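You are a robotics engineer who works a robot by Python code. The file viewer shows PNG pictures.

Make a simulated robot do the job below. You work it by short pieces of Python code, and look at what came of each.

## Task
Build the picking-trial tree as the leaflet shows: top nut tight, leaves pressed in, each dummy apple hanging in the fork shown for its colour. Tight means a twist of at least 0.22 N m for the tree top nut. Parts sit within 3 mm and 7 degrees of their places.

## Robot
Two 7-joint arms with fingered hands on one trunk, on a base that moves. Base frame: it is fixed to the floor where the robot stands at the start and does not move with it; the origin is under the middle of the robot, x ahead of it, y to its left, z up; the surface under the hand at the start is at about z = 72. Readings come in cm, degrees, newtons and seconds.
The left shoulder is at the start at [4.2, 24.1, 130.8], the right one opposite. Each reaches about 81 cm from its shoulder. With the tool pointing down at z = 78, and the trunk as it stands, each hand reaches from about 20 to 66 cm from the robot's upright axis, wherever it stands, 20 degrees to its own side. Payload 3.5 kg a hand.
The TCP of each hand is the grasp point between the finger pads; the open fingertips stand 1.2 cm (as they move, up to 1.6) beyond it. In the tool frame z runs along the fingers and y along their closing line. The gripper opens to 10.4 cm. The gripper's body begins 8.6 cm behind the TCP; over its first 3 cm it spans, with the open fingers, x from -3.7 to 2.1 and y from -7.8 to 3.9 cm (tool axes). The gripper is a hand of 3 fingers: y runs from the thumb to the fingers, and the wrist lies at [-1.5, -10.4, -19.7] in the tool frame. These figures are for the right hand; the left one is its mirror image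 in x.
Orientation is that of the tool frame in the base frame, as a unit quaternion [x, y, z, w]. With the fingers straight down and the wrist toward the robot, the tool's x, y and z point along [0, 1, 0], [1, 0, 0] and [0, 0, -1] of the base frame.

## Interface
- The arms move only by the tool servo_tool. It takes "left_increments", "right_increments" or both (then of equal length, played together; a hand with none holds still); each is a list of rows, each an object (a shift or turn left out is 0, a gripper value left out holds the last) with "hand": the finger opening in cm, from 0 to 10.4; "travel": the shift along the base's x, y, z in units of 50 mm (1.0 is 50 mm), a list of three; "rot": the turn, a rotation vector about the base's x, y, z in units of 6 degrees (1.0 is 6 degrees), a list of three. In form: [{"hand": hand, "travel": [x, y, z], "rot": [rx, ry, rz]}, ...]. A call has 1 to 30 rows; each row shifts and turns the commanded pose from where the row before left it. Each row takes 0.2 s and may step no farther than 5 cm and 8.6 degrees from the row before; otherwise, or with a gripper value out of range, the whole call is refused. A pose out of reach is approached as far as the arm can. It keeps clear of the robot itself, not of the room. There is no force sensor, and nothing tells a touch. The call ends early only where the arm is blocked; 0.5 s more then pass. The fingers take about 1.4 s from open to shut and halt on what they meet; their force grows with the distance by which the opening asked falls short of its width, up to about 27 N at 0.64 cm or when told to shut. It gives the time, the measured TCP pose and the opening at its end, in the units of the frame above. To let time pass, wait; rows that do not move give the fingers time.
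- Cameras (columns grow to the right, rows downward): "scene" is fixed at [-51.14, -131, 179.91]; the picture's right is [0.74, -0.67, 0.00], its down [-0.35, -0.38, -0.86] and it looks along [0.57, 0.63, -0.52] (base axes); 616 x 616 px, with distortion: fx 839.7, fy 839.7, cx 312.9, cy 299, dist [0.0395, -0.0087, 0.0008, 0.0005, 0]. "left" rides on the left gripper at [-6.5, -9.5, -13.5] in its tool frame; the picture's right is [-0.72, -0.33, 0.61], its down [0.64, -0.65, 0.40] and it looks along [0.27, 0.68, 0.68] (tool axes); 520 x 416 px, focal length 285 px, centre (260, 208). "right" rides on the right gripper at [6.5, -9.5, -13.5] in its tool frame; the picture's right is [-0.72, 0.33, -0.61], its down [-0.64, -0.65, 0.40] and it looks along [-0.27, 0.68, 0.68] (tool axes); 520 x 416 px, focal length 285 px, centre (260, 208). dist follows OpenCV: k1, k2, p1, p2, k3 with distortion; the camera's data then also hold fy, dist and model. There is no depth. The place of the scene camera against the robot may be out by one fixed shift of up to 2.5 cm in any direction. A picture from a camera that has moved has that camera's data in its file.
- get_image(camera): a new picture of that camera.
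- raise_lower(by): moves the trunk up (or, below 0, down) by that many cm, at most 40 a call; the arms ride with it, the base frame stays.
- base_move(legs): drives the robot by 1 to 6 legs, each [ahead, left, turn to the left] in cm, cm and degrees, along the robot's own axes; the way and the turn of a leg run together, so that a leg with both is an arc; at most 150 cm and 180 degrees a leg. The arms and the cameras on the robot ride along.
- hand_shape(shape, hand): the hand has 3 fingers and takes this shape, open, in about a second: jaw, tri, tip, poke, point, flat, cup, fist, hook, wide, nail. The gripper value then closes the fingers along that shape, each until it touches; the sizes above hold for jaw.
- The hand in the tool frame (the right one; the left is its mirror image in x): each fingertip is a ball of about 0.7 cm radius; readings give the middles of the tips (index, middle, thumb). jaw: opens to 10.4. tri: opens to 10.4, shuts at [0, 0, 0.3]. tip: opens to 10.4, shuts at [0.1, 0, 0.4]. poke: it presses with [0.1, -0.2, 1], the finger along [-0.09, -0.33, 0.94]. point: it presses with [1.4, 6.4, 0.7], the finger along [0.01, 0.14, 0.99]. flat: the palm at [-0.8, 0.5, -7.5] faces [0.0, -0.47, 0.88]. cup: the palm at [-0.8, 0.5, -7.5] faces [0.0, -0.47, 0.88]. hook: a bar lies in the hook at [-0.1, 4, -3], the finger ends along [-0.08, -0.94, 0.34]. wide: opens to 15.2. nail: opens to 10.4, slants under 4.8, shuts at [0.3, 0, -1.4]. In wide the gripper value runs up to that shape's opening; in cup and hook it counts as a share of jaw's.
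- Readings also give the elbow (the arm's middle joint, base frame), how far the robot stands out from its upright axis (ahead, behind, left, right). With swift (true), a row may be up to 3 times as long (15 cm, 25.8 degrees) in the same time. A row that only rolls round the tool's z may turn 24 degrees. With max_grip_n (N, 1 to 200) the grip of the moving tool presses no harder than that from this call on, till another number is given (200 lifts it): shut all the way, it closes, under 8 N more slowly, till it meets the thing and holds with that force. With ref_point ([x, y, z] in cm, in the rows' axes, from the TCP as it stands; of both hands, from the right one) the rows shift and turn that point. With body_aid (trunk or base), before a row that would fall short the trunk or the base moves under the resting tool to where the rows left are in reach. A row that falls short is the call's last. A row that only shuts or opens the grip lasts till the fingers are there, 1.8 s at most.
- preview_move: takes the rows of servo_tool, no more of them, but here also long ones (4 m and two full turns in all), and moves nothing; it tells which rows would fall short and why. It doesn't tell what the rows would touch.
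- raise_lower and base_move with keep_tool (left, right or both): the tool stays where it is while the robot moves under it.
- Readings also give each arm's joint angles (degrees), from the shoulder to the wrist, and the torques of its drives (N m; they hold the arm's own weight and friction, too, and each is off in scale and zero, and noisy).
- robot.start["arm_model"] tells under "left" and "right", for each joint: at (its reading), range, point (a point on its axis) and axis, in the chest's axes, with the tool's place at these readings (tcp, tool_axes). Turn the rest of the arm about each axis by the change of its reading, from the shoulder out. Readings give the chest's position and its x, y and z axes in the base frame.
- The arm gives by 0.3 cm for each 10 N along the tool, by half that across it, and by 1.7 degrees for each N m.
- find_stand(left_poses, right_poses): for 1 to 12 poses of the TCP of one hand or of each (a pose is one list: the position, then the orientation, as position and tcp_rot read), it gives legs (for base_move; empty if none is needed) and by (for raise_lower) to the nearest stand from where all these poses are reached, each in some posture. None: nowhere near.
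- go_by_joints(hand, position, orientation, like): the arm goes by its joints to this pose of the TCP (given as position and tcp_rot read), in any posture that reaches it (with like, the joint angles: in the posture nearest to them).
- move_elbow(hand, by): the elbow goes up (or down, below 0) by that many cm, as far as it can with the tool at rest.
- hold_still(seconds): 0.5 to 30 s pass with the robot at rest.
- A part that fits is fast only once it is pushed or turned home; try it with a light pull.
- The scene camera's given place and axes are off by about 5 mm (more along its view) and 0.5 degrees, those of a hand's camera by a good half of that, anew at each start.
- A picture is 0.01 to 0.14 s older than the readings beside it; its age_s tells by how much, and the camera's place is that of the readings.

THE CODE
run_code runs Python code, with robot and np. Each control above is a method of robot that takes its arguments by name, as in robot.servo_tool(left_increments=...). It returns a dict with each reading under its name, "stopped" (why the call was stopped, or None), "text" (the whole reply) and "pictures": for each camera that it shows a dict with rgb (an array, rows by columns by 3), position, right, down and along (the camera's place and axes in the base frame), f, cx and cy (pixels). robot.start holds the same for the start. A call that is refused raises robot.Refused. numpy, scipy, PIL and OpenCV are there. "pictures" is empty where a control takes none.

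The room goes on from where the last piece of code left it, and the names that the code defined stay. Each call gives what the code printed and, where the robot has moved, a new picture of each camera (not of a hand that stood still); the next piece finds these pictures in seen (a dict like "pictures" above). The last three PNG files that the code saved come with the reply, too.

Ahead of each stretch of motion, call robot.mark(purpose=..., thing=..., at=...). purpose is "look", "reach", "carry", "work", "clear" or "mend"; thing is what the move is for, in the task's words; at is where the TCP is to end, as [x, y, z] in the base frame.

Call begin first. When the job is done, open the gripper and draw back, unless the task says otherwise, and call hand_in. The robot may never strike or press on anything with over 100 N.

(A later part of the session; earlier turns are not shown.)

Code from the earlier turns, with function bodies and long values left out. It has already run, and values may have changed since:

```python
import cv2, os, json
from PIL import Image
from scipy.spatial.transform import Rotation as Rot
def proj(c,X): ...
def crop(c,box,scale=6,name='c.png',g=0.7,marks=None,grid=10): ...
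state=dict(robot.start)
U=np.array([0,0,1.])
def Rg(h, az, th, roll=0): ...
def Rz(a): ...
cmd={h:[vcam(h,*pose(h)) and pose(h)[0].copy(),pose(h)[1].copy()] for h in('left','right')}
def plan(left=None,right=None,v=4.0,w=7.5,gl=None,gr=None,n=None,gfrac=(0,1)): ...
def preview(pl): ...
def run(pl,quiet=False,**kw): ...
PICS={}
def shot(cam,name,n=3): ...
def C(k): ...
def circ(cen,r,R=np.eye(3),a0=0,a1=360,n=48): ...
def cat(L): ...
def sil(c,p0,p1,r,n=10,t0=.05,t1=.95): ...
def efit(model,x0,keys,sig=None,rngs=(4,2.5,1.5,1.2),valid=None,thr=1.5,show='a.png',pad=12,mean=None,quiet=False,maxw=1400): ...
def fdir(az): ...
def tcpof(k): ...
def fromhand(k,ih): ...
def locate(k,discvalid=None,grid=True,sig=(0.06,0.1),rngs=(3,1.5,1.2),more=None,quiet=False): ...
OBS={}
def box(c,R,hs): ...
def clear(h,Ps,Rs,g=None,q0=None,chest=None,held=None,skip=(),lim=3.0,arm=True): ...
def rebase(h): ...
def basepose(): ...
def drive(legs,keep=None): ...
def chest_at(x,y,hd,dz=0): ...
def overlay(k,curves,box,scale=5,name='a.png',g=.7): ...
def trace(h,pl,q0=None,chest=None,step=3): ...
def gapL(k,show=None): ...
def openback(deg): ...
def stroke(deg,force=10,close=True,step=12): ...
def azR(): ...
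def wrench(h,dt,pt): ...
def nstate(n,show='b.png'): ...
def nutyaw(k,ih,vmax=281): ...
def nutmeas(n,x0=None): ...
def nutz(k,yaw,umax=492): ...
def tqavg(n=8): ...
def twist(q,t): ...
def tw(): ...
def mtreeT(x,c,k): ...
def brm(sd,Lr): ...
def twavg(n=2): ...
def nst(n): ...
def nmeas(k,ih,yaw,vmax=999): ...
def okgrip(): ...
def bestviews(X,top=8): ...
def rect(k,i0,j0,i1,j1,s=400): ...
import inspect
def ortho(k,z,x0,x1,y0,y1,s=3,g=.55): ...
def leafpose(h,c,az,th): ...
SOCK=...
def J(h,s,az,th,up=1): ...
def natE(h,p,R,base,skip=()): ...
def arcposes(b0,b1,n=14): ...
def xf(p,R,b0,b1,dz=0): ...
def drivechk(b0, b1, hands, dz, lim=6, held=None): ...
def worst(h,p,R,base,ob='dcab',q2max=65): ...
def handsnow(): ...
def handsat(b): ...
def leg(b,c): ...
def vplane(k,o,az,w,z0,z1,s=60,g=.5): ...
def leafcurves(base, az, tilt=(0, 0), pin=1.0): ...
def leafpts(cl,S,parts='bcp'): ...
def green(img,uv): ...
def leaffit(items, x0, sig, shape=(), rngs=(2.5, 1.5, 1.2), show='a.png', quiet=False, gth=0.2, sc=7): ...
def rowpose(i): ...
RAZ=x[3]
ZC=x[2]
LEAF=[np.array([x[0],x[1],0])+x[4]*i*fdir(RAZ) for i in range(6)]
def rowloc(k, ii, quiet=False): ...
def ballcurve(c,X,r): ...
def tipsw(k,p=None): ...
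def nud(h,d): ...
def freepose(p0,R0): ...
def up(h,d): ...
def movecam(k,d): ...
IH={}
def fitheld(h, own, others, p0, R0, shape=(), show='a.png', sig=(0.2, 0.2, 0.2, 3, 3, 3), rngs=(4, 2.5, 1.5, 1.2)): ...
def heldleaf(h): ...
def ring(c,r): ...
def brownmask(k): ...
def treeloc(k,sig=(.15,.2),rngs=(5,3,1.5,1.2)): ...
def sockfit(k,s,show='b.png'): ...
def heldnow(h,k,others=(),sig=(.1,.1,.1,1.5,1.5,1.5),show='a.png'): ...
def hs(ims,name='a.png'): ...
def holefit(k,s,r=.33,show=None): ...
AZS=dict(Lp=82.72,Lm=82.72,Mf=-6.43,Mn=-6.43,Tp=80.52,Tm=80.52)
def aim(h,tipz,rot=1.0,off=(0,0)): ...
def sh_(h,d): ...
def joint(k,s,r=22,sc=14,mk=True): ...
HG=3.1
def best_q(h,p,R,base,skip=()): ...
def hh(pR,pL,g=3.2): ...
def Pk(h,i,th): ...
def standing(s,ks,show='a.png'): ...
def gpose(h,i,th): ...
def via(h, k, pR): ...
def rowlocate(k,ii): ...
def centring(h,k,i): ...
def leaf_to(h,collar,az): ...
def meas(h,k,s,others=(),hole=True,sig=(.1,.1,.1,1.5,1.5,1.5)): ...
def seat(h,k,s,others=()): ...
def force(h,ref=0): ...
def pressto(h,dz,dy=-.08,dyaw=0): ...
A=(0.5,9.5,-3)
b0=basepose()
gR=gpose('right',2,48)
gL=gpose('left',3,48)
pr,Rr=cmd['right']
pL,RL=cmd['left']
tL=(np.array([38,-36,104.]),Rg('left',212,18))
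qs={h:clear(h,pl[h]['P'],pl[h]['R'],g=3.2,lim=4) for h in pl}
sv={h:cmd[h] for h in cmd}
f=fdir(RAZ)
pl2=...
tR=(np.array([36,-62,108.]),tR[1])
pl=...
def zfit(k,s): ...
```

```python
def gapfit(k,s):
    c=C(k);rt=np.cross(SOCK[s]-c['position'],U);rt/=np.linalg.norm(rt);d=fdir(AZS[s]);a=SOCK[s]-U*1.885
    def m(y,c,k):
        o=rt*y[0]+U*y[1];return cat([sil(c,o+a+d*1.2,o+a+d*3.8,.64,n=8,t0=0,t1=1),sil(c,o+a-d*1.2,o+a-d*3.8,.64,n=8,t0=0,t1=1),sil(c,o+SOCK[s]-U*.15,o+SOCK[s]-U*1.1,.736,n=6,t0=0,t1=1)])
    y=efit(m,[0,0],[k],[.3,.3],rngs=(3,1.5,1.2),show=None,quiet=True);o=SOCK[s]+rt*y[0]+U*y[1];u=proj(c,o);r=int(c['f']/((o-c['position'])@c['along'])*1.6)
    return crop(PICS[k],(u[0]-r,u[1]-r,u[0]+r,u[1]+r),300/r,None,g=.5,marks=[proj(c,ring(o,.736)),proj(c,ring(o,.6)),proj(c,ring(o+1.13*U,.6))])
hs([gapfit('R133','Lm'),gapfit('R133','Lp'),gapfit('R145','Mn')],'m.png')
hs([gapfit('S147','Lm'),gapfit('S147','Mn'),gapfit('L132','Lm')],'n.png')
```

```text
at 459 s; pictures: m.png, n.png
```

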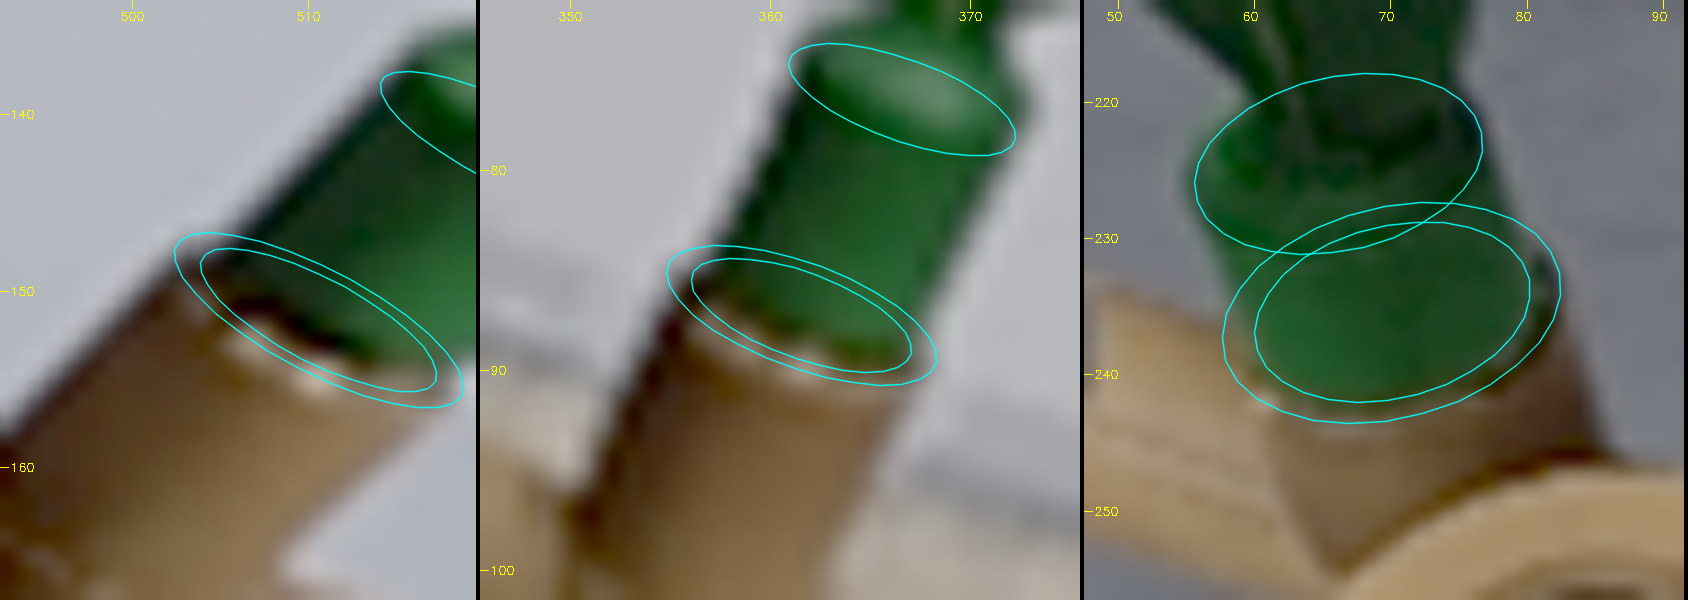

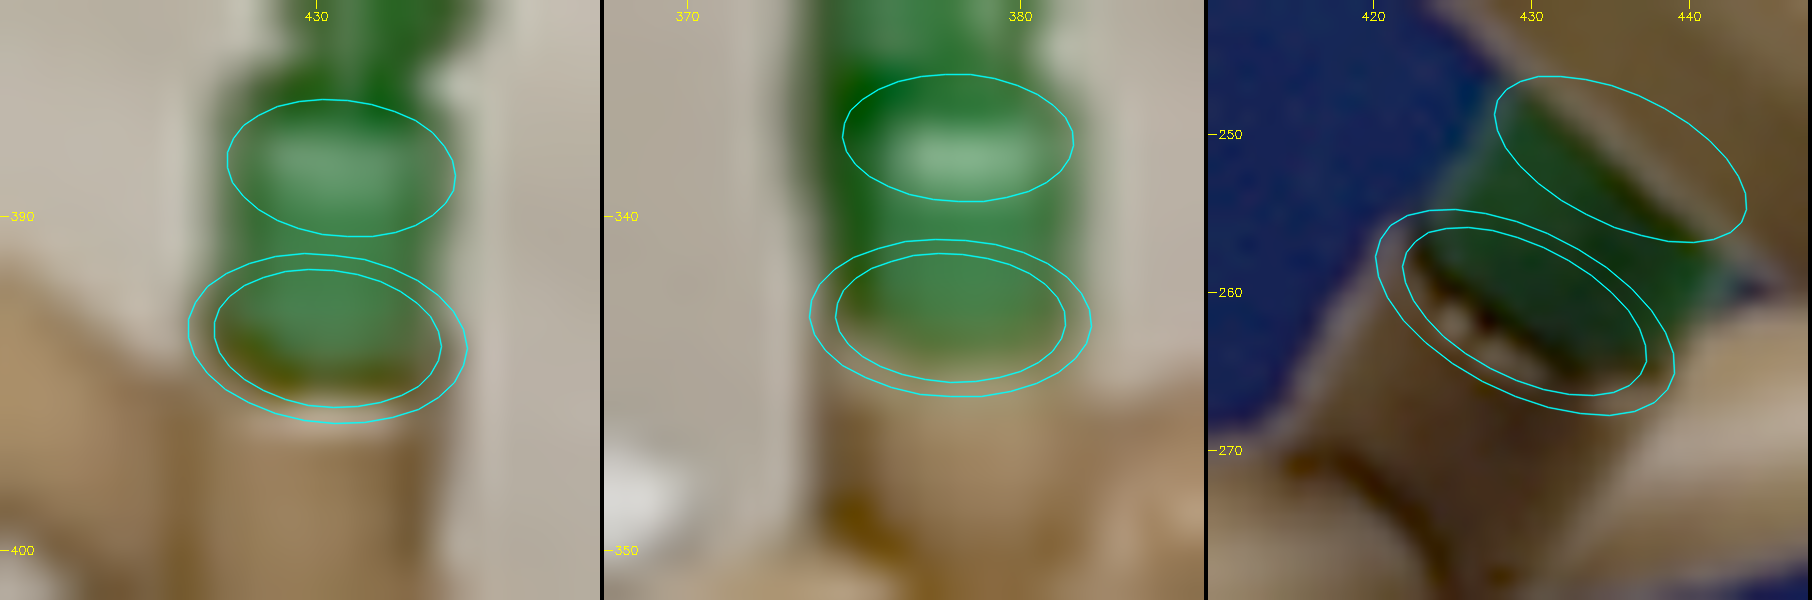

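```python
for k in('R147','L147'): locate(k,None,grid=True,rngs=(5,3,1.5,1.2),sig=(.15,.2));print(tcpof(k)[0]-cmd[PICS[k]['cam']][0])
gR=via('right','R147',gpose('right',2,48));gL=via('left','L147',gpose('left',3,48))
pl=plan(right=[(gR[0]-f*7+U*9,gR[1]),(gR[0]-f*2.5+U*2.5,gR[1]),gR],left=[(gL[0]+f*4+U*10+[3,0,0],gL[1]),(gL[0]+f*2.5+U*2.5,gL[1]),gL],v=3.5)
print(len(pl['right']['rows']))
for h in pl: clear(h,pl[h]['P'],pl[h]['R'],lim=6)
r=preview(pl)
```

```text
locate R147 [-0.04  0.05  0.16  0.05  0.18  0.  ] [49] med 0.06
[ 0.06  0.13 -0.23]
locate L147 [ 0.08 -0.16  0.2  -0.05  0.02  0.17] [97] med 0.04
[-0.21 -0.23 -0.15]
16
left clearances {('leaf3', 'hand'): (0.8, 16), ('table', 'hand'): (3.2, 16), ('holder', 'hand'): (2.1, 16), ('leaf2', 'hand'): (2.6, 16), ('yel2', 'hand'): (5.8, 16)} end q [-18.  33. -38.  81.  31.  13.  49.] max ik err 0.0 elbow [ -0.37  48.16 110.64]
right clearances {('leaf2', 'hand'): (1.3, 16), ('table', 'hand'): (3.3, 16), ('holder', 'hand'): (2.1, 16), ('leaf3', 'hand'): (2.4, 16)} end q [  3.   5. -58.  63.  26.  -2.  40.] max ik err 0.0 elbow [  4.78 -15.78 105.79]
every row is in reach
left fingertips at the last pose, as now bent (base frame): [[28.8, 23.0, 77.2], [28.7, 24.1, 75.9], [24.1, 22.8, 76.8]]
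right fingertips at the last pose, as now bent (base frame): [[28.9, 20.0, 77.2], [29.1, 18.9, 76.0], [24.3, 18.8, 76.9]]
at 459 s; pictures: scene
```

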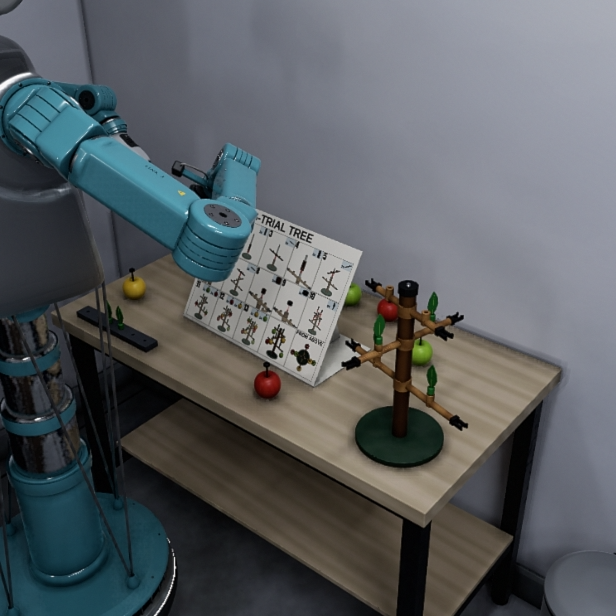

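```python
run(pl)
shot('right','R148');shot('left','L148')
rowlocate('R148',(2,3));rowlocate('L148',(3,2))
dR=centring('right','R148',2);dL=centring('left','L148',3)
```

```text
left read [26.55 23.49 77.05] read-cmd [0.05 0.09 0.01] rot err [-0.04 -0.03  0.19] gap 3.11 q [-17.9, 33.1, -37.7, 81.1, 30.3, 12.4, 49.5] elbow [-0.49, 48.19, 110.48]
right read [27.04 18.99 77.03] read-cmd [ 0.3   0.04 -0.09] rot err [-0.17  0.33 -0.12] gap 3.25 q [3.5, 5.2, -57.7, 63.2, 26.3, -2.4, 39.5] elbow [4.88, -15.62, 105.61]
leaf [0.084, 0.002, 0.077] sd [0.013, 0.016, 0.023] {} [('R148', 35, 0.16), ('R148', 45, 0.1)]
leaf [0.06, -0.018, -0.082] sd [0.014, 0.009, 0.018] {} [('L148', 47, 0.11), ('L148', 51, 0.15)]
right blade in tool [-0.32 -0.09  0.43] shift needed [-0.07  0.04  0.13]
left blade in tool [ 0.17 -0.31  0.54] shift needed [-0.08 -0.09  0.24]
at 464 s; pictures: scene, right, left
```

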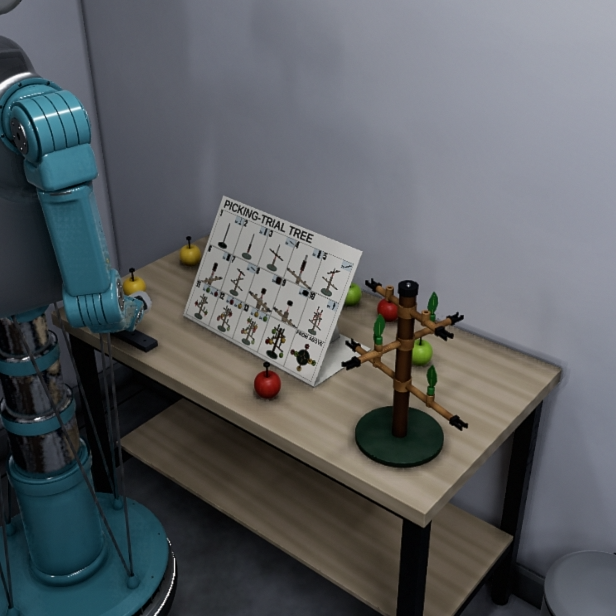

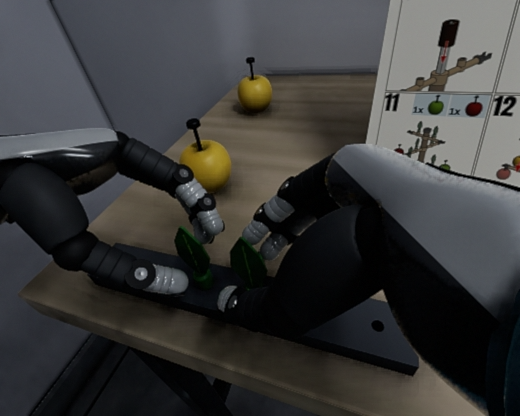

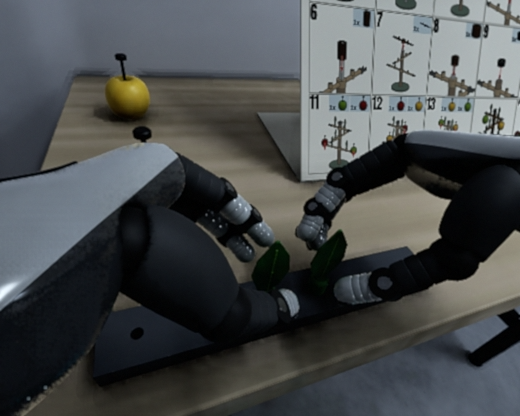

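```python
pl=plan(right=nud('right',dR),left=nud('left',dL*[1,.7,1]),gl=1.0,gr=1.0,n=2)
for h in pl: pl[h]['rows']+=[dict(),dict(hand=0.)];pl[h]['g']=0
run(pl,max_grip_n=15,quiet=True);print(state['left_fingertips'],state['right_fingertips'])
robot.mark(purpose='carry',thing='leaves',at=[float(x) for x in SOCK['Tm']+HG*U])
run(plan(right=[sh_('right',[0,0,1.8]),sh_('right',-f*1+U*3.5)],left=[sh_('left',[0,0,1.8]),sh_('left',f*1+U*3.5)],v=1.2))
shot('right','R149');shot('left','L149')
for k in('leaf2','leaf3'): OBS.pop(k)
for k in('R149','L149'): locate(k,None,grid=True,rngs=(5,3,1.5,1.2),sig=(.12,.2))
p,R,IH['left'],x=fitheld('left','L149',['R149'],LEAF[3]+f+(ZC+3.5)*U,Rz(RAZ),(),'m.png')
p,R,IH['right'],x=fitheld('right','R149',['L149'],LEAF[2]-f+(ZC+3.5)*U,Rz(RAZ),(),'n.png')
```

```text
[[-0.84, 0.34, 0.37], [1.1, 0.63, 0.43], [0.04, -0.7, 0.23]] [[0.72, 0.5, 0.39], [-1.19, 0.51, 0.39], [-0.03, -0.73, 0.2]]
left read [26.22 24.08 80.25] read-cmd [-0.1  -0.07 -0.19] rot err [-0.04 -0.03  0.19] gap 0.0 q [-24.0, 35.6, -31.6, 91.6, 31.2, 6.8, 47.6] elbow [-2.47, 49.39, 111.99]
right read [26.83 18.04 80.39] read-cmd [-0.09  0.02 -0.09] rot err [-0.17  0.33 -0.12] gap 0.0 q [-1.3, 8.2, -52.3, 76.3, 23.6, -11.2, 38.4] elbow [2.26, -17.53, 105.6]
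locate R149 [ 0.06 -0.11  0.11 -0.   -0.03  0.07] [26] med 0.09
locate L149 [ 0.07  0.09 -0.01  0.01  0.08  0.11] [165] med 0.15
leaf [0.183, -0.335, -0.226, 0.772, 0.873, -9.488] sd [0.01, 0.006, 0.017, 0.127, 0.157, 0.879] {} [('L149', 39, 0.18), ('R149', 31, 0.23)]
left collar [26.07 23.78 76.7 ] pin tip [26.05 23.8  75.65] axis [ 0.01 -0.01  1.  ] tilt 1.2 yaw 89.0 in hand [ 2.5  -0.13  2.56]
leaf [-0.138, -0.126, -0.007, 0.46, 0.344, 4.807] sd [0.009, 0.008, 0.015, 0.15, 0.18, 0.641] {} [('R149', 23, 0.23), ('L149', 19, 0.15)]
right collar [26.66 18.02 76.92] pin tip [26.65 18.03 75.87] axis [ 0.01 -0.01  1.  ] tilt 0.6 yaw 103.3 in hand [-2.5  -0.38  2.23]
at 468 s; pictures: scene, right, left, m.png, n.png
```

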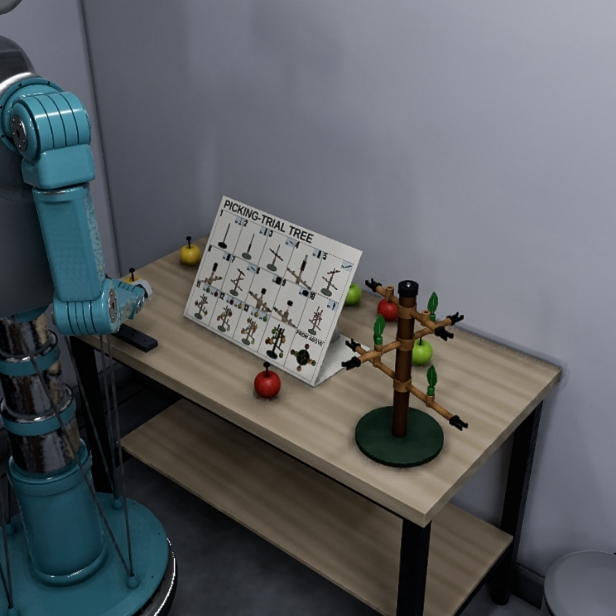

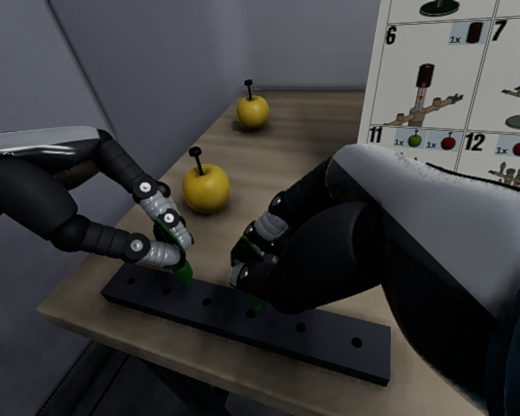

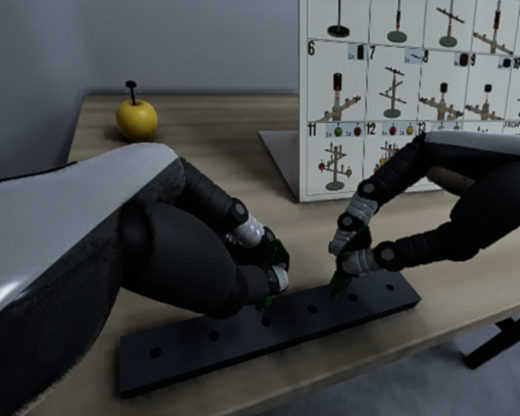

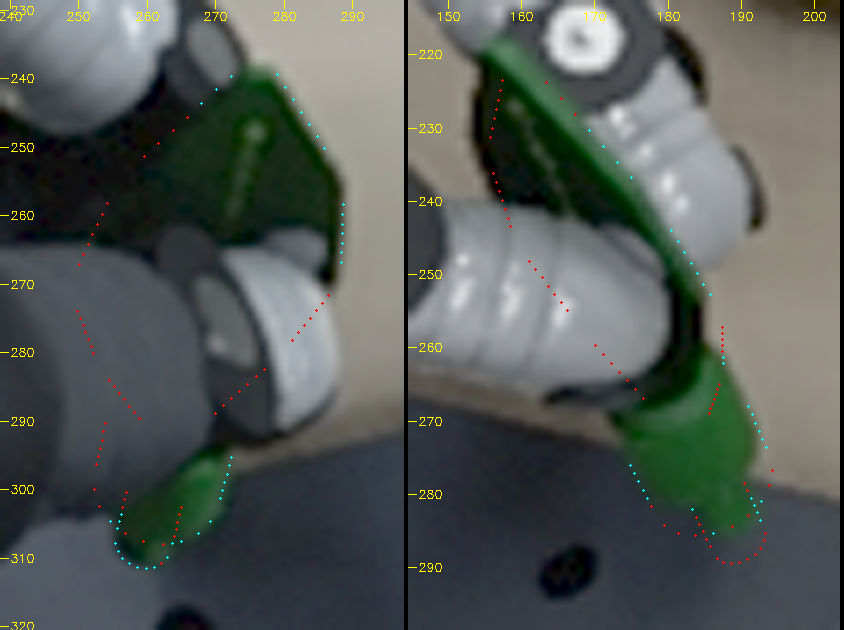

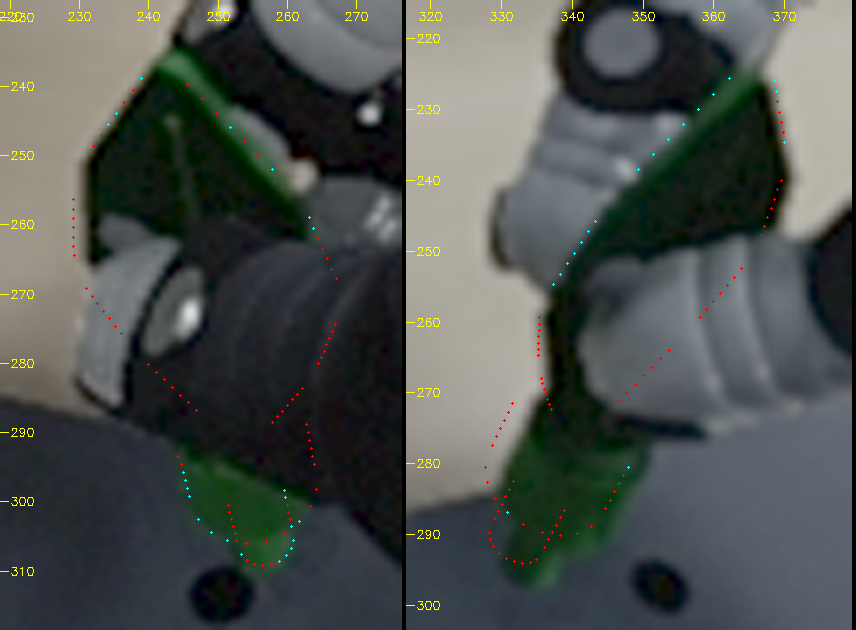

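```python
for k in('R149','L149'):
    vf=(lambda k:lambda u,v:np.array([PICS[k]['rgb'][int(min(max(b,0),415)),int(min(max(a,0),519))].astype(int)@[-1,2,-1]<12 for a,b in zip(u,v)]))(k)
    locate(k,None,grid=True,rngs=(5,3,1.5,1.2),sig=(.15,.2),more=lambda c:[(circ(LEAF[i]+73.3*U,.33,n=14),vf) for i in range(6)])
hs([overlay(k,[ring(LEAF[i]+73.3*U,.33) for i in range(6)],(100,250,430,370),3,None,g=.5) for k in('R149','L149')],'a.png')
_green=green
def green(img,uv):
    v=cv2.remap(img.astype(np.float32),uv[:,0].astype(np.float32)[None],uv[:,1].astype(np.float32)[None],cv2.INTER_LINEAR)[0]
    return (v[:,1]-(v[:,0]+v[:,2])/2)/(v[:,1]+1.5)
p,R,IH['left'],x=fitheld('left','L149',['R149'],LEAF[3]+f+(ZC+3.45)*U,Rz(RAZ-3),(),'m.png',rngs=(3,2,1.5,1.2))
p,R,IH['right'],x=fitheld('right','R149',['L149'],LEAF[2]-f+(ZC+3.45)*U,Rz(RAZ),(),'n.png',rngs=(3,2,1.5,1.2))
```

```text
locate R149 [-0.04  0.11 -0.09 -0.04 -0.03  0.09] [20, 14, 13, 14, 14, 14, 14] med 0.32
locate L149 [ 0.06  0.25 -0.   -0.22  0.12  0.07] [164, 14, 14, 14, 14, 12, 11] med 0.18
leaf [-0.048, -0.203, 0.031, 0.71, -0.613, -4.976] sd [0.006, 0.005, 0.009, 0.109, 0.123, 0.501] {} [('L149', 36, 0.28), ('R149', 51, 0.19)]
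left collar [25.91 23.9  76.91] pin tip [25.92 23.92 75.86] axis [-0.01 -0.01  1.  ] tilt 0.9 yaw 90.6 in hand [ 2.36 -0.25  2.27]
leaf [-0.232, -0.094, -0.066, 0.386, 0.686, 2.732] sd [0.011, 0.007, 0.011, 0.206, 0.249, 0.644] {} [('R149', 22, 0.2), ('L149', 26, 0.16)]
right collar [26.55 18.05 76.81] pin tip [26.53 18.06 75.76] axis [ 0.01 -0.01  1.  ] tilt 0.8 yaw 101.3 in hand [-2.55 -0.19  2.33]
at 468 s; pictures: a.png, m.png, n.png
```

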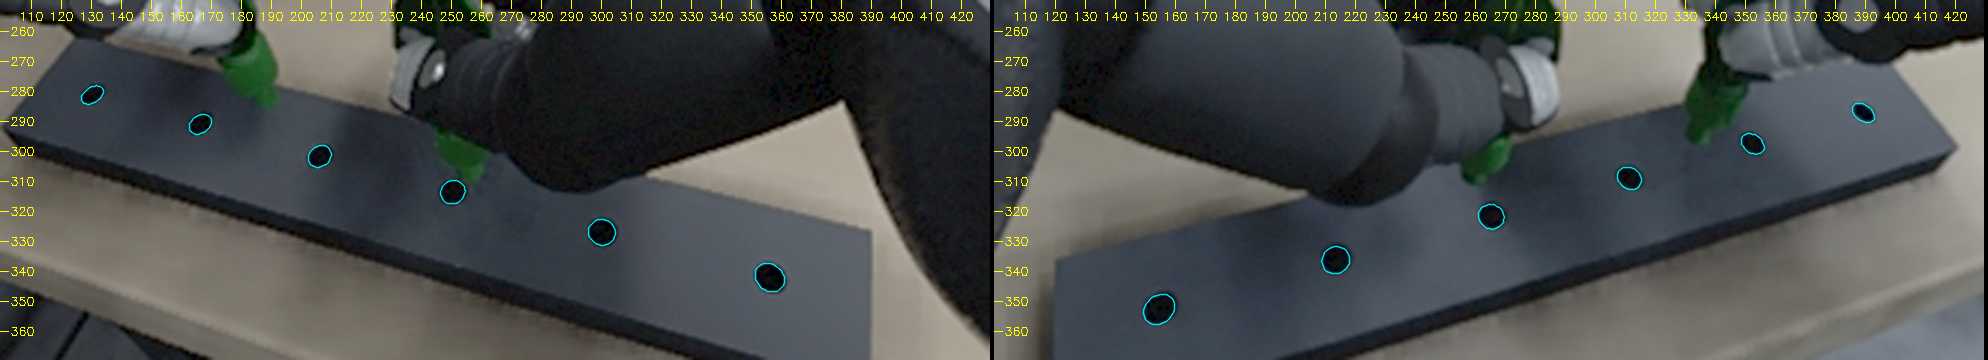

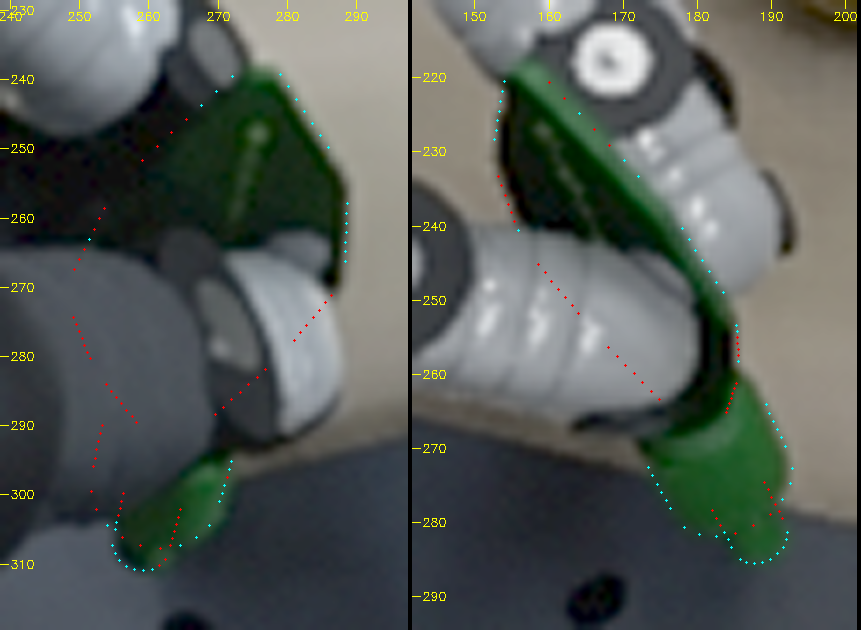

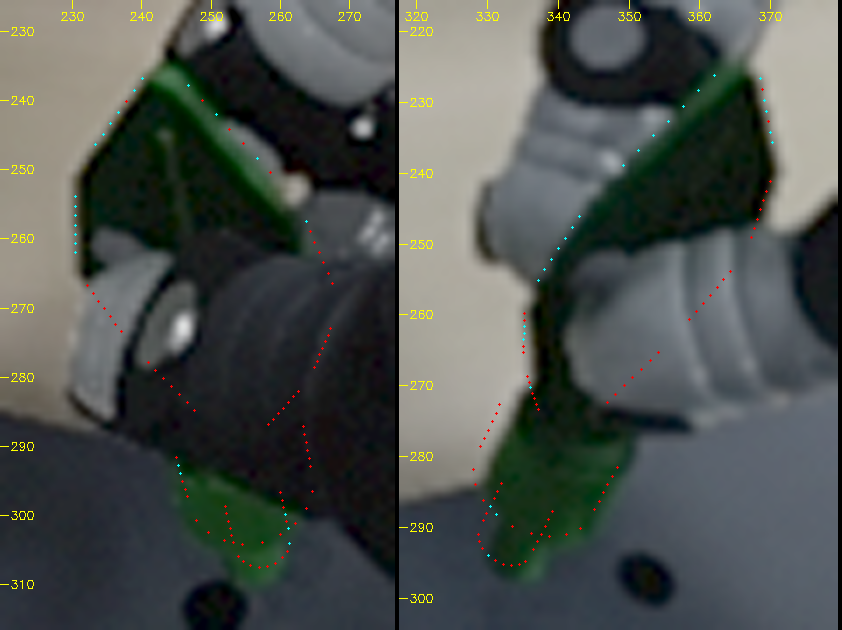

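```python
src=inspect.getsource(leaffit).replace("gi=green(img,q-1.5*n);go=green(img,q+2.5*n);ok&=(gi>gth)&(go<gi-gth*.6)&(go<.25)","gi=np.maximum(green(img,q-1.5*n),green(img,q-2.5*n));go=_green(img,q+2.5*n);ok&=(gi>gth)&(go<gi-gth*.6)&(go<.2)")
exec(src)
R0=Rot.from_euler('y',3.5,degrees=True).as_matrix()@Rz(RAZ+3)
p,R,IH['right'],x=fitheld('right','R149',['L149'],np.array([26.38,18.02,76.85]),R0,(),'n.png',rngs=(3,2,1.5,1.2))
p,R,IH['left'],x=fitheld('left','L149',['R149'],*fromhand('L149',IH['left']),(),'m.png',rngs=(2,1.5,1.2))
```

```text
leaf [-0.05, -0.002, -0.038, -0.108, -1.361, -2.674] sd [0.005, 0.004, 0.008, 0.094, 0.111, 0.395] {} [('R149', 42, 0.14), ('L149', 62, 0.2)]
right collar [26.4  18.02 76.81] pin tip [26.36 18.02 75.76] axis [ 0.04 -0.    1.  ] tilt 2.1 yaw 98.8 in hand [-2.56 -0.34  2.33]
leaf [0.002, -0.0, 0.004, 0.007, 0.061, -0.354] sd [0.005, 0.005, 0.009, 0.109, 0.118, 0.358] {} [('L149', 35, 0.25), ('R149', 61, 0.17)]
left collar [25.91 23.9  76.91] pin tip [25.92 23.92 75.86] axis [-0.01 -0.01  1.  ] tilt 0.9 yaw 90.2 in hand [ 2.35 -0.25  2.27]
at 468 s; pictures: n.png, m.png
```

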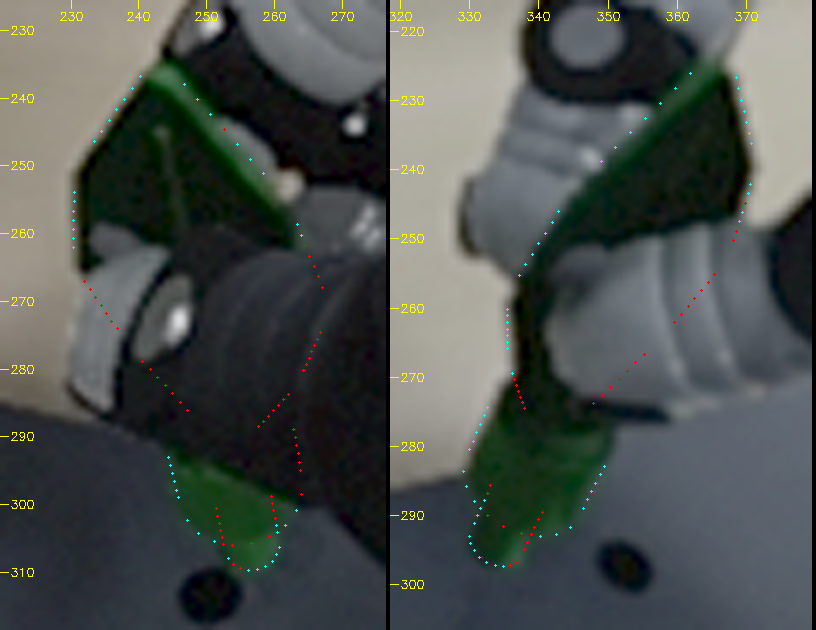

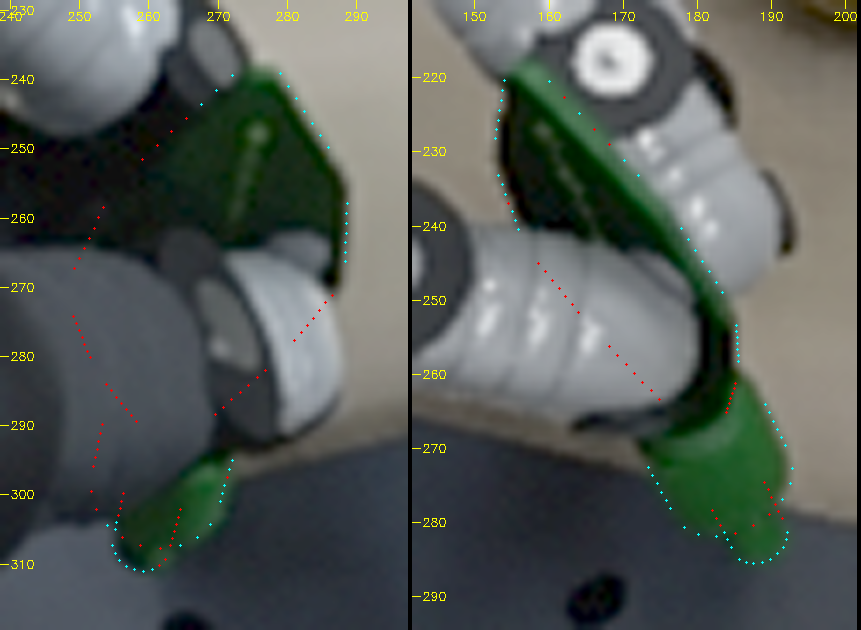

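```python
H={h:heldleaf(h) for h in IH};b0=basepose()
hR=leaf_to('right',SOCK['Tm']+2.0*U,80.52);hL=leaf_to('left',SOCK['Tp']+2.0*U,260.52);print(hR[0],hL[0])
B=(0.5,-41,-6)
tR=xf(hR[0]+[-6,-3,4.5],hR[1],B,b0);tL=xf(hL[0]+[-2,3,2.5],hL[1],B,b0);print(tR[0],tL[0])
pl=plan(right=[(cmd['right'][0]+[4,-7,14],Rz(-5)@cmd['right'][1]),tR],left=[(cmd['left'][0]+[7,-1,14],cmd['left'][1]),tL],v=4.3)
print(len(pl['right']['rows']),min(hh((pl['right']['P'][i],pl['right']['R'][i]),(pl['left']['P'][i],pl['left']['R'][i]),0) for i in range(len(pl['right']['P']))))
qs={h:clear(h,pl[h]['P'],pl[h]['R'],held=H[h],lim=6) for h in pl};preview(pl)
for h in pl: trace(h,pl)
drivechk(b0,B,{'right':(*tR,qs['right'],0),'left':(*tL,qs['left'],0)},5,held=H)
sv={h:cmd[h] for h in cmd};cmd['right']=list(xf(*tR,b0,B));cmd['left']=list(xf(*tL,b0,B))
pl2=plan(right=[(hR[0]+[-1,-1,1.5],hR[1]),hR],left=[hL],v=3)
for h in pl2: clear(h,pl2[h]['P'],pl2[h]['R'],held=H[h],q0=qs[h],chest=chest_at(*B,5),lim=4)
cmd.update(sv)
```

```text
[ 45.55 -54.2  108.62] [ 47.26 -44.17 108.42]
[ 40.33  -5.42 113.12] [ 45.31  10.85 110.92]
12 3.2
left clearances {('table', 'held'): (4.1, 0), ('holder', 'hand'): (5.4, 0), ('holder', 'held'): (2.9, 0)} end q [ 17.  21. -25. 124.  31. -67.  63.] max ik err 0.0 elbow [ 15.94  42.08 109.14]
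right clearances {('table', 'held'): (4.0, 0), ('holder', 'hand'): (5.4, 0), ('holder', 'held'): (2.7, 0)} end q [  7.  34. -12. 135.  44. -66.  59.] max ik err 0.0 elbow [  6.68 -31.75 111.  ]
every row is in reach
left fingertips at the last pose, as now bent (base frame): [[45.5, 10.0, 111.2], [45.8, 11.2, 109.8], [44.5, 10.5, 110.7]]
right fingertips at the last pose, as now bent (base frame): [[40.9, -4.8, 113.4], [40.8, -6.0, 111.9], [39.7, -5.2, 112.9]]
   [30. 24. 88.] [-28.  37. -21. 109.  32.  -9.  48.] 0.0 [ -4.  51. 113.]
   [36. 22. 98.] [-21.  37. -13. 126.  32. -33.  54.] 0.0 [ -1.  51. 112.]
   [ 41.  16. 106.] [  2.  30. -19. 129.  32. -56.  60.] 0.0 [  9.  47. 109.]
   [ 45.  11. 111.] [ 17.  21. -25. 124.  31. -67.  63.] 0.0 [ 16.  42. 109.]
   [29. 15. 88.] [ -7.  13. -44.  99.  20. -27.  42.] 0.0 [ -0. -20. 106.]
   [33.  8. 99.] [ -7.  20. -34. 122.  22. -46.  49.] 0.0 [ -0. -24. 107.]
   [ 37.   0. 108.] [  0.  28. -21. 134.  33. -60.  56.] 0.0 [  4. -28. 109.]
   [ 40.  -5. 113.] [  7.  34. -12. 135.  44. -66.  59.] 0.0 [  7. -32. 111.]
drive {('base', 'dcab'): (6.5, 0), ('base', 'carton'): (28.1, 13), ('axis', 'table'): (22.9, 0), ('right', 'pole'): (6.0, 'held', 11), ('right', 'trunk'): (5.2, 'held', 11), ('right', 'lfMn'): (5.9, 'held', 11), ('left', 't3'): (4.9, 'held', 13), ('left', 'trunk'): (5.9, 'held', 13), ('left', 't3s0'): (4.5, 'held', 13)}
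left clearances {('t3s0', 'held'): (0.7, 4), ('t3', 'held'): (1.9, 4), ('pole', 'held'): (3.4, 4), ('trunk', 'hand'): (2.9, 4), ('trunk', 'held'): (2.5, 4), ('t3s0', 'hand'): (3.3, 4), ('pole', 'hand'): (3.6, 4)} end q [ 19.  17. -29. 116.  27. -63.  61.] max ik err 0.0 elbow [ 18.34 -11.28 108.53]
right clearances {('trunk', 'held'): (2.6, 4), ('t3', 'held'): (1.9, 4), ('t3s1', 'held'): (0.7, 4), ('pole', 'hand'): (3.6, 4), ('pole', 'held'): (3.4, 4), ('trunk', 'hand'): (3.0, 4), ('t3s1', 'hand'): (3.5, 4)} end q [ 15.  26. -21. 120.  38. -60.  54.] max ik err 0.0 elbow [  8.78 -78.26 109.36]
at 468 s; pictures: scene
```

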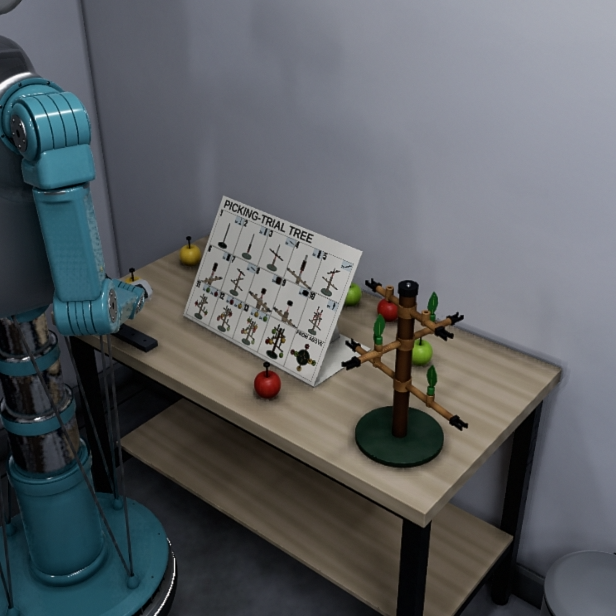

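```python
tR=xf(hR[0]+[-4.5,-3,4.3],hR[1],B,b0)
pl=plan(right=[(cmd['right'][0]+[5,-7,14],Rz(-5)@cmd['right'][1]),tR],left=[(cmd['left'][0]+[7,-1,14],cmd['left'][1]),tL],v=4.0)
run(pl)
drivechk(basepose(),B,handsnow(),5,held=H)
drive([leg(basepose(),B)]);rebase('left');rebase('right')
shot('right','R150');shot('left','L150')
```

```text
left read [ 45.34  10.79 110.99] read-cmd [ 0.03 -0.06  0.07] rot err [ 0.41 -0.12  0.13] gap 0.0 q [17.5, 21.8, -25.9, 123.9, 30.5, -66.9, 63.5] elbow [16.34, 42.38, 108.94]
right read [ 41.89  -5.47 112.77] read-cmd [ 0.06 -0.12 -0.15] rot err [0.23 0.09 0.08] gap 0.01 q [10.1, 33.6, -13.6, 131.4, 44.5, -64.6, 57.9] elbow [7.91, -31.53, 111.18]
drive {('base', 'dcab'): (6.5, 0), ('base', 'carton'): (28.1, 13), ('axis', 'table'): (22.9, 0), ('right', 'pole'): (4.4, 'held', 11), ('right', 'trunk'): (3.7, 'held', 11), ('right', 'lfMn'): (5.6, 'held', 11), ('left', 't3'): (5.0, 'held', 13), ('left', 'trunk'): (5.9, 'held', 13), ('left', 't3s0'): (4.6, 'held', 13)}
base [ 0.59  8.99 -3.4 ] -> [  0.76 -41.85  -6.  ] stopped None chest [2.04, -41.77, 136.03] t 474.9
left read [ 45.22 -41.75 110.84] read-cmd [-0.3   0.27 -0.08] rot err [ 0.14 -0.28  0.23] gap 0.0 q [17.3, 21.8, -25.9, 123.9, 30.6, -66.7, 63.5] elbow [17.4, -9.11, 109.06]
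right read [ 41.22 -57.9  112.87] read-cmd [-0.09  0.15 -0.05] rot err [ 0.21 -0.15  0.18] gap 0.0 q [10.0, 33.5, -13.6, 131.4, 44.4, -64.5, 57.9] elbow [6.33, -82.6, 111.21]
at 475 s; pictures: scene, right, left
```

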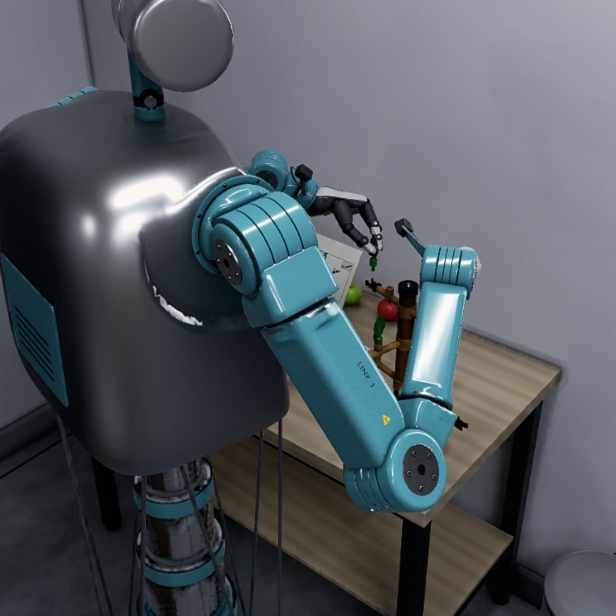

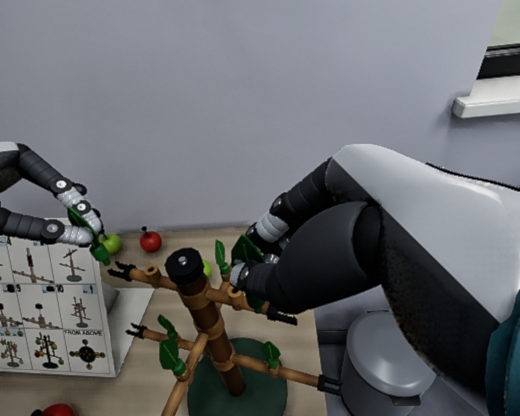

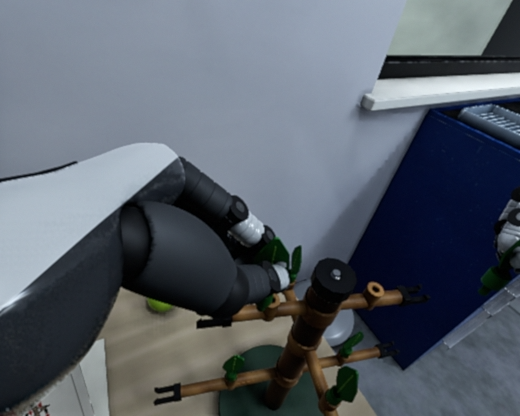

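```python
for k in('R150','L150'): treeloc(k);print(tcpof(k)[0]-cmd[PICS[k]['cam']][0])
ims=[]
for h,k,o in(('right','R150','L150'),('left','L150','R150')):
    p,R,IH[h],x=heldnow(h,k,[o],show='t.bmp',sig=(.1,.1,.1,3,3,2));ims.append(np.array(Image.open('t.bmp')))
hs(ims,'m.png')
H={h:heldleaf(h) for h in IH}
hR=via('right','R150',leaf_to('right',SOCK['Tm']+1.8*U,80.52));hL=via('left','L150',leaf_to('left',SOCK['Tp']+1.8*U,260.52))
pl=plan(right=[(hR[0]+[-1,-1,1.7],hR[1]),hR],left=[(hL[0]+[-.5,.7,1],hL[1]),hL],v=1.6)
for h in pl: clear(h,pl[h]['P'],pl[h]['R'],held=H[h],lim=3)
```

```text
locate R150 [ 0.01 -0.13 -0.1   0.05 -0.1  -0.04] [125, 52, 30, 53, 35] med 0.1
[-0.17  0.08  0.01]
locate L150 [ 0.18 -0.05  0.08  0.1  -0.06  0.02] [52, 30, 63, 32] med 0.27
[-0.03 -0.11 -0.05]
leaf [0.032, -0.009, -0.063, -1.291, 3.703, 1.13] sd [0.008, 0.004, 0.01, 0.106, 0.15, 0.587] {} [('R150', 47, 0.12), ('L150', 35, 0.15)]
right collar [ 40.67 -57.87 109.36] pin tip [ 40.6  -57.89 108.31] axis [0.07 0.02 1.  ] tilt 3.9 yaw 81.9 in hand [-2.67 -0.49  2.28]
leaf [-0.011, 0.001, 0.073, -0.653, 0.45, -0.318] sd [0.005, 0.004, 0.009, 0.111, 0.106, 0.408] {} [('L150', 41, 0.14), ('R150', 52, 0.1)]
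left collar [ 44.89 -42.02 107.6 ] pin tip [ 44.88 -42.03 106.55] axis [0.01 0.01 1.  ] tilt 0.5 yaw 80.5 in hand [ 2.28 -0.29  2.25]
left clearances {('t3s0', 'held'): (0.6, 7), ('t3', 'held'): (1.7, 7), ('trunk', 'held'): (2.7, 7), ('trunk', 'hand'): (2.9, 7)} end q [ 19.  18. -29. 116.  27. -62.  61.] max ik err 0.0 elbow [ 18.09 -11.21 108.81]
right clearances {('t3', 'held'): (1.7, 7), ('t3s1', 'held'): (0.5, 7), ('trunk', 'held'): (2.6, 7), ('trunk', 'hand'): (2.9, 7)} end q [ 11.  25. -21. 120.  35. -54.  53.] max ik err 0.0 elbow [  7.45 -78.27 108.94]
at 475 s; pictures: m.png
```

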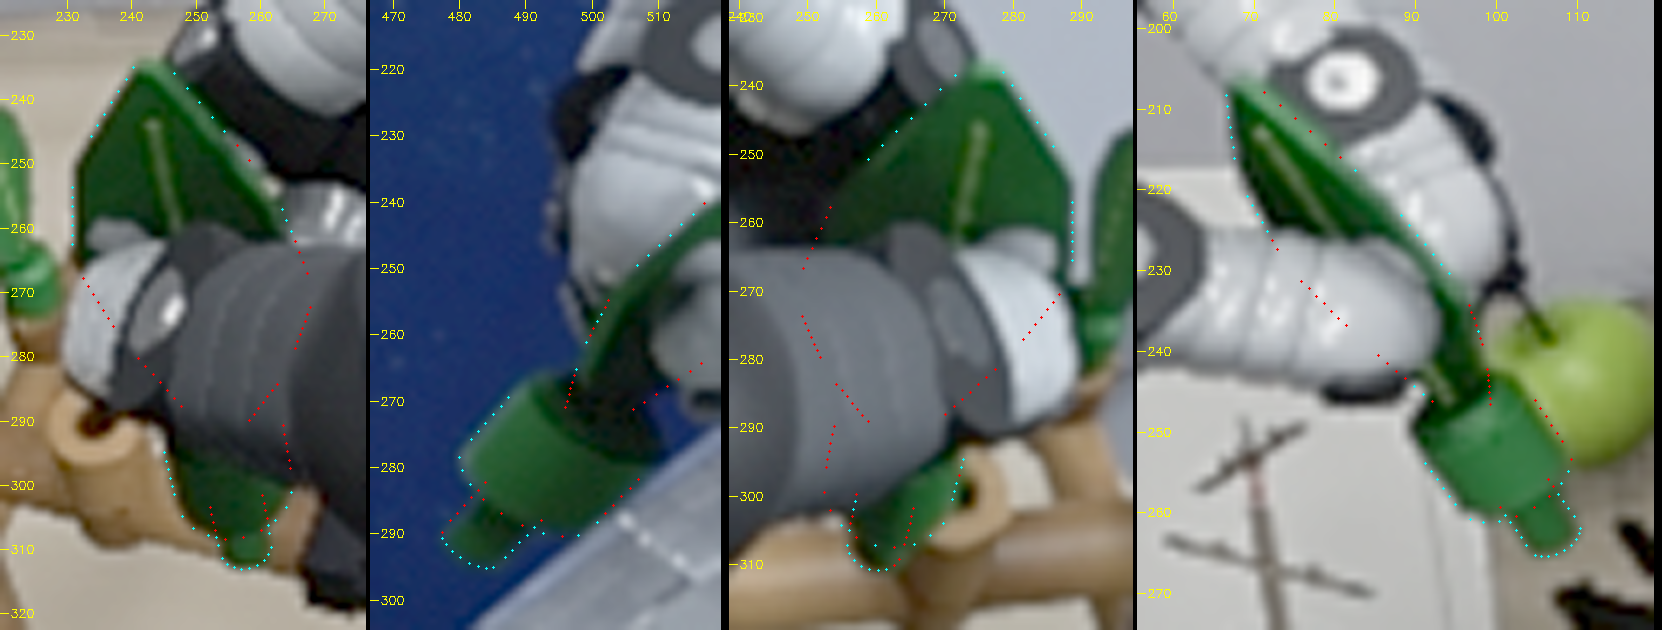

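```python
hR=via('right','R150',leaf_to('right',SOCK['Tm']+1.45*U,80.52));hL=via('left','L150',leaf_to('left',SOCK['Tp']+1.45*U,260.52))
pl=plan(right=[(hR[0]+[-.6,-.6,1.7],hR[1]),hR],left=[(hL[0]+[-.3,.4,1.2],hL[1]),hL],v=1.6)
run(pl)
TQ={h:[np.array(state[h+'_joint torques'])] for h in('left','right')}
shot('right','R151');shot('left','L151')
for k in('R151','L151'): treeloc(k);print(tcpof(k)[0]-PICS[k]['tcp'][0])
ims=meas('right','R151','Tm',['L151'],hole=False)+meas('left','L151','Tp',['R151'],hole=False)
hs([joint('R151','Tm',r=22,sc=10),joint('L151','Tm',r=22,sc=10),joint('L151','Tp',r=22,sc=10),joint('R151','Tp',r=22,sc=10)],'m.png');hs([ims[1],ims[3]],'n.png')
```

```text
left read [ 47.51 -44.08 107.91] read-cmd [ 0.22 -0.02  0.07] rot err [-0.08 -0.12 -0.14] gap 0.0 q [18.7, 18.1, -28.9, 115.0, 27.7, -61.0, 60.8] elbow [17.87, -11.16, 108.86]
right read [ 45.46 -54.13 108.16] read-cmd [-0.18  0.15  0.03] rot err [0.12 0.33 0.13] gap 0.0 q [11.2, 24.6, -21.1, 119.2, 34.9, -53.8, 53.1] elbow [7.27, -78.15, 108.98]
locate R151 [ 0.03 -0.03 -0.1  -0.02 -0.17  0.01] [86, 37, 20, 64, 28] med 0.12
[-0.05 -0.13  0.03]
locate L151 [ 0.21 -0.05 -0.09  0.12  0.23 -0.12] [43, 23, 64, 23] med 0.22
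[-0.28 -0.08  0.04]
fit [0.058, 0.002] sd [0.014, 0.009] {'R151': (25, 0.34)}
leaf [-0.03, -0.022, 0.057, 0.193, -0.074, -0.11] sd [0.005, 0.005, 0.009, 0.106, 0.105, 0.435] {} [('R151', 37, 0.19), ('L151', 61, 0.33)]
right collar [ 45.21 -54.24 104.71] pin tip [ 45.21 -54.23 103.66] axis [ 0. -0.  1.] tilt 0.3 yaw 80.4 in hand [-2.63 -0.5   2.23]
>> right tip-socket [-0.17 -0.06  0.51] collar-socket [-0.17 -0.07  1.56]
fit [0.01, 0.016] sd [0.011, 0.009] {'L151': (24, 0.17)}
leaf [0.067, -0.047, -0.079, 0.337, 0.352, 0.676] sd [0.005, 0.004, 0.008, 0.093, 0.101, 0.389] {} [('L151', 37, 0.15), ('R151', 72, 0.18)]
left collar [ 47.   -44.32 104.68] pin tip [ 47.   -44.31 103.63] axis [ 0.   -0.01  1.  ] tilt 0.5 yaw 81.2 in hand [ 2.32 -0.24  2.32]
>> left tip-socket [ 0.01 -0.01  0.48] collar-socket [ 0.01 -0.02  1.53]
at 477 s; pictures: scene, right, left, m.png, n.png
```

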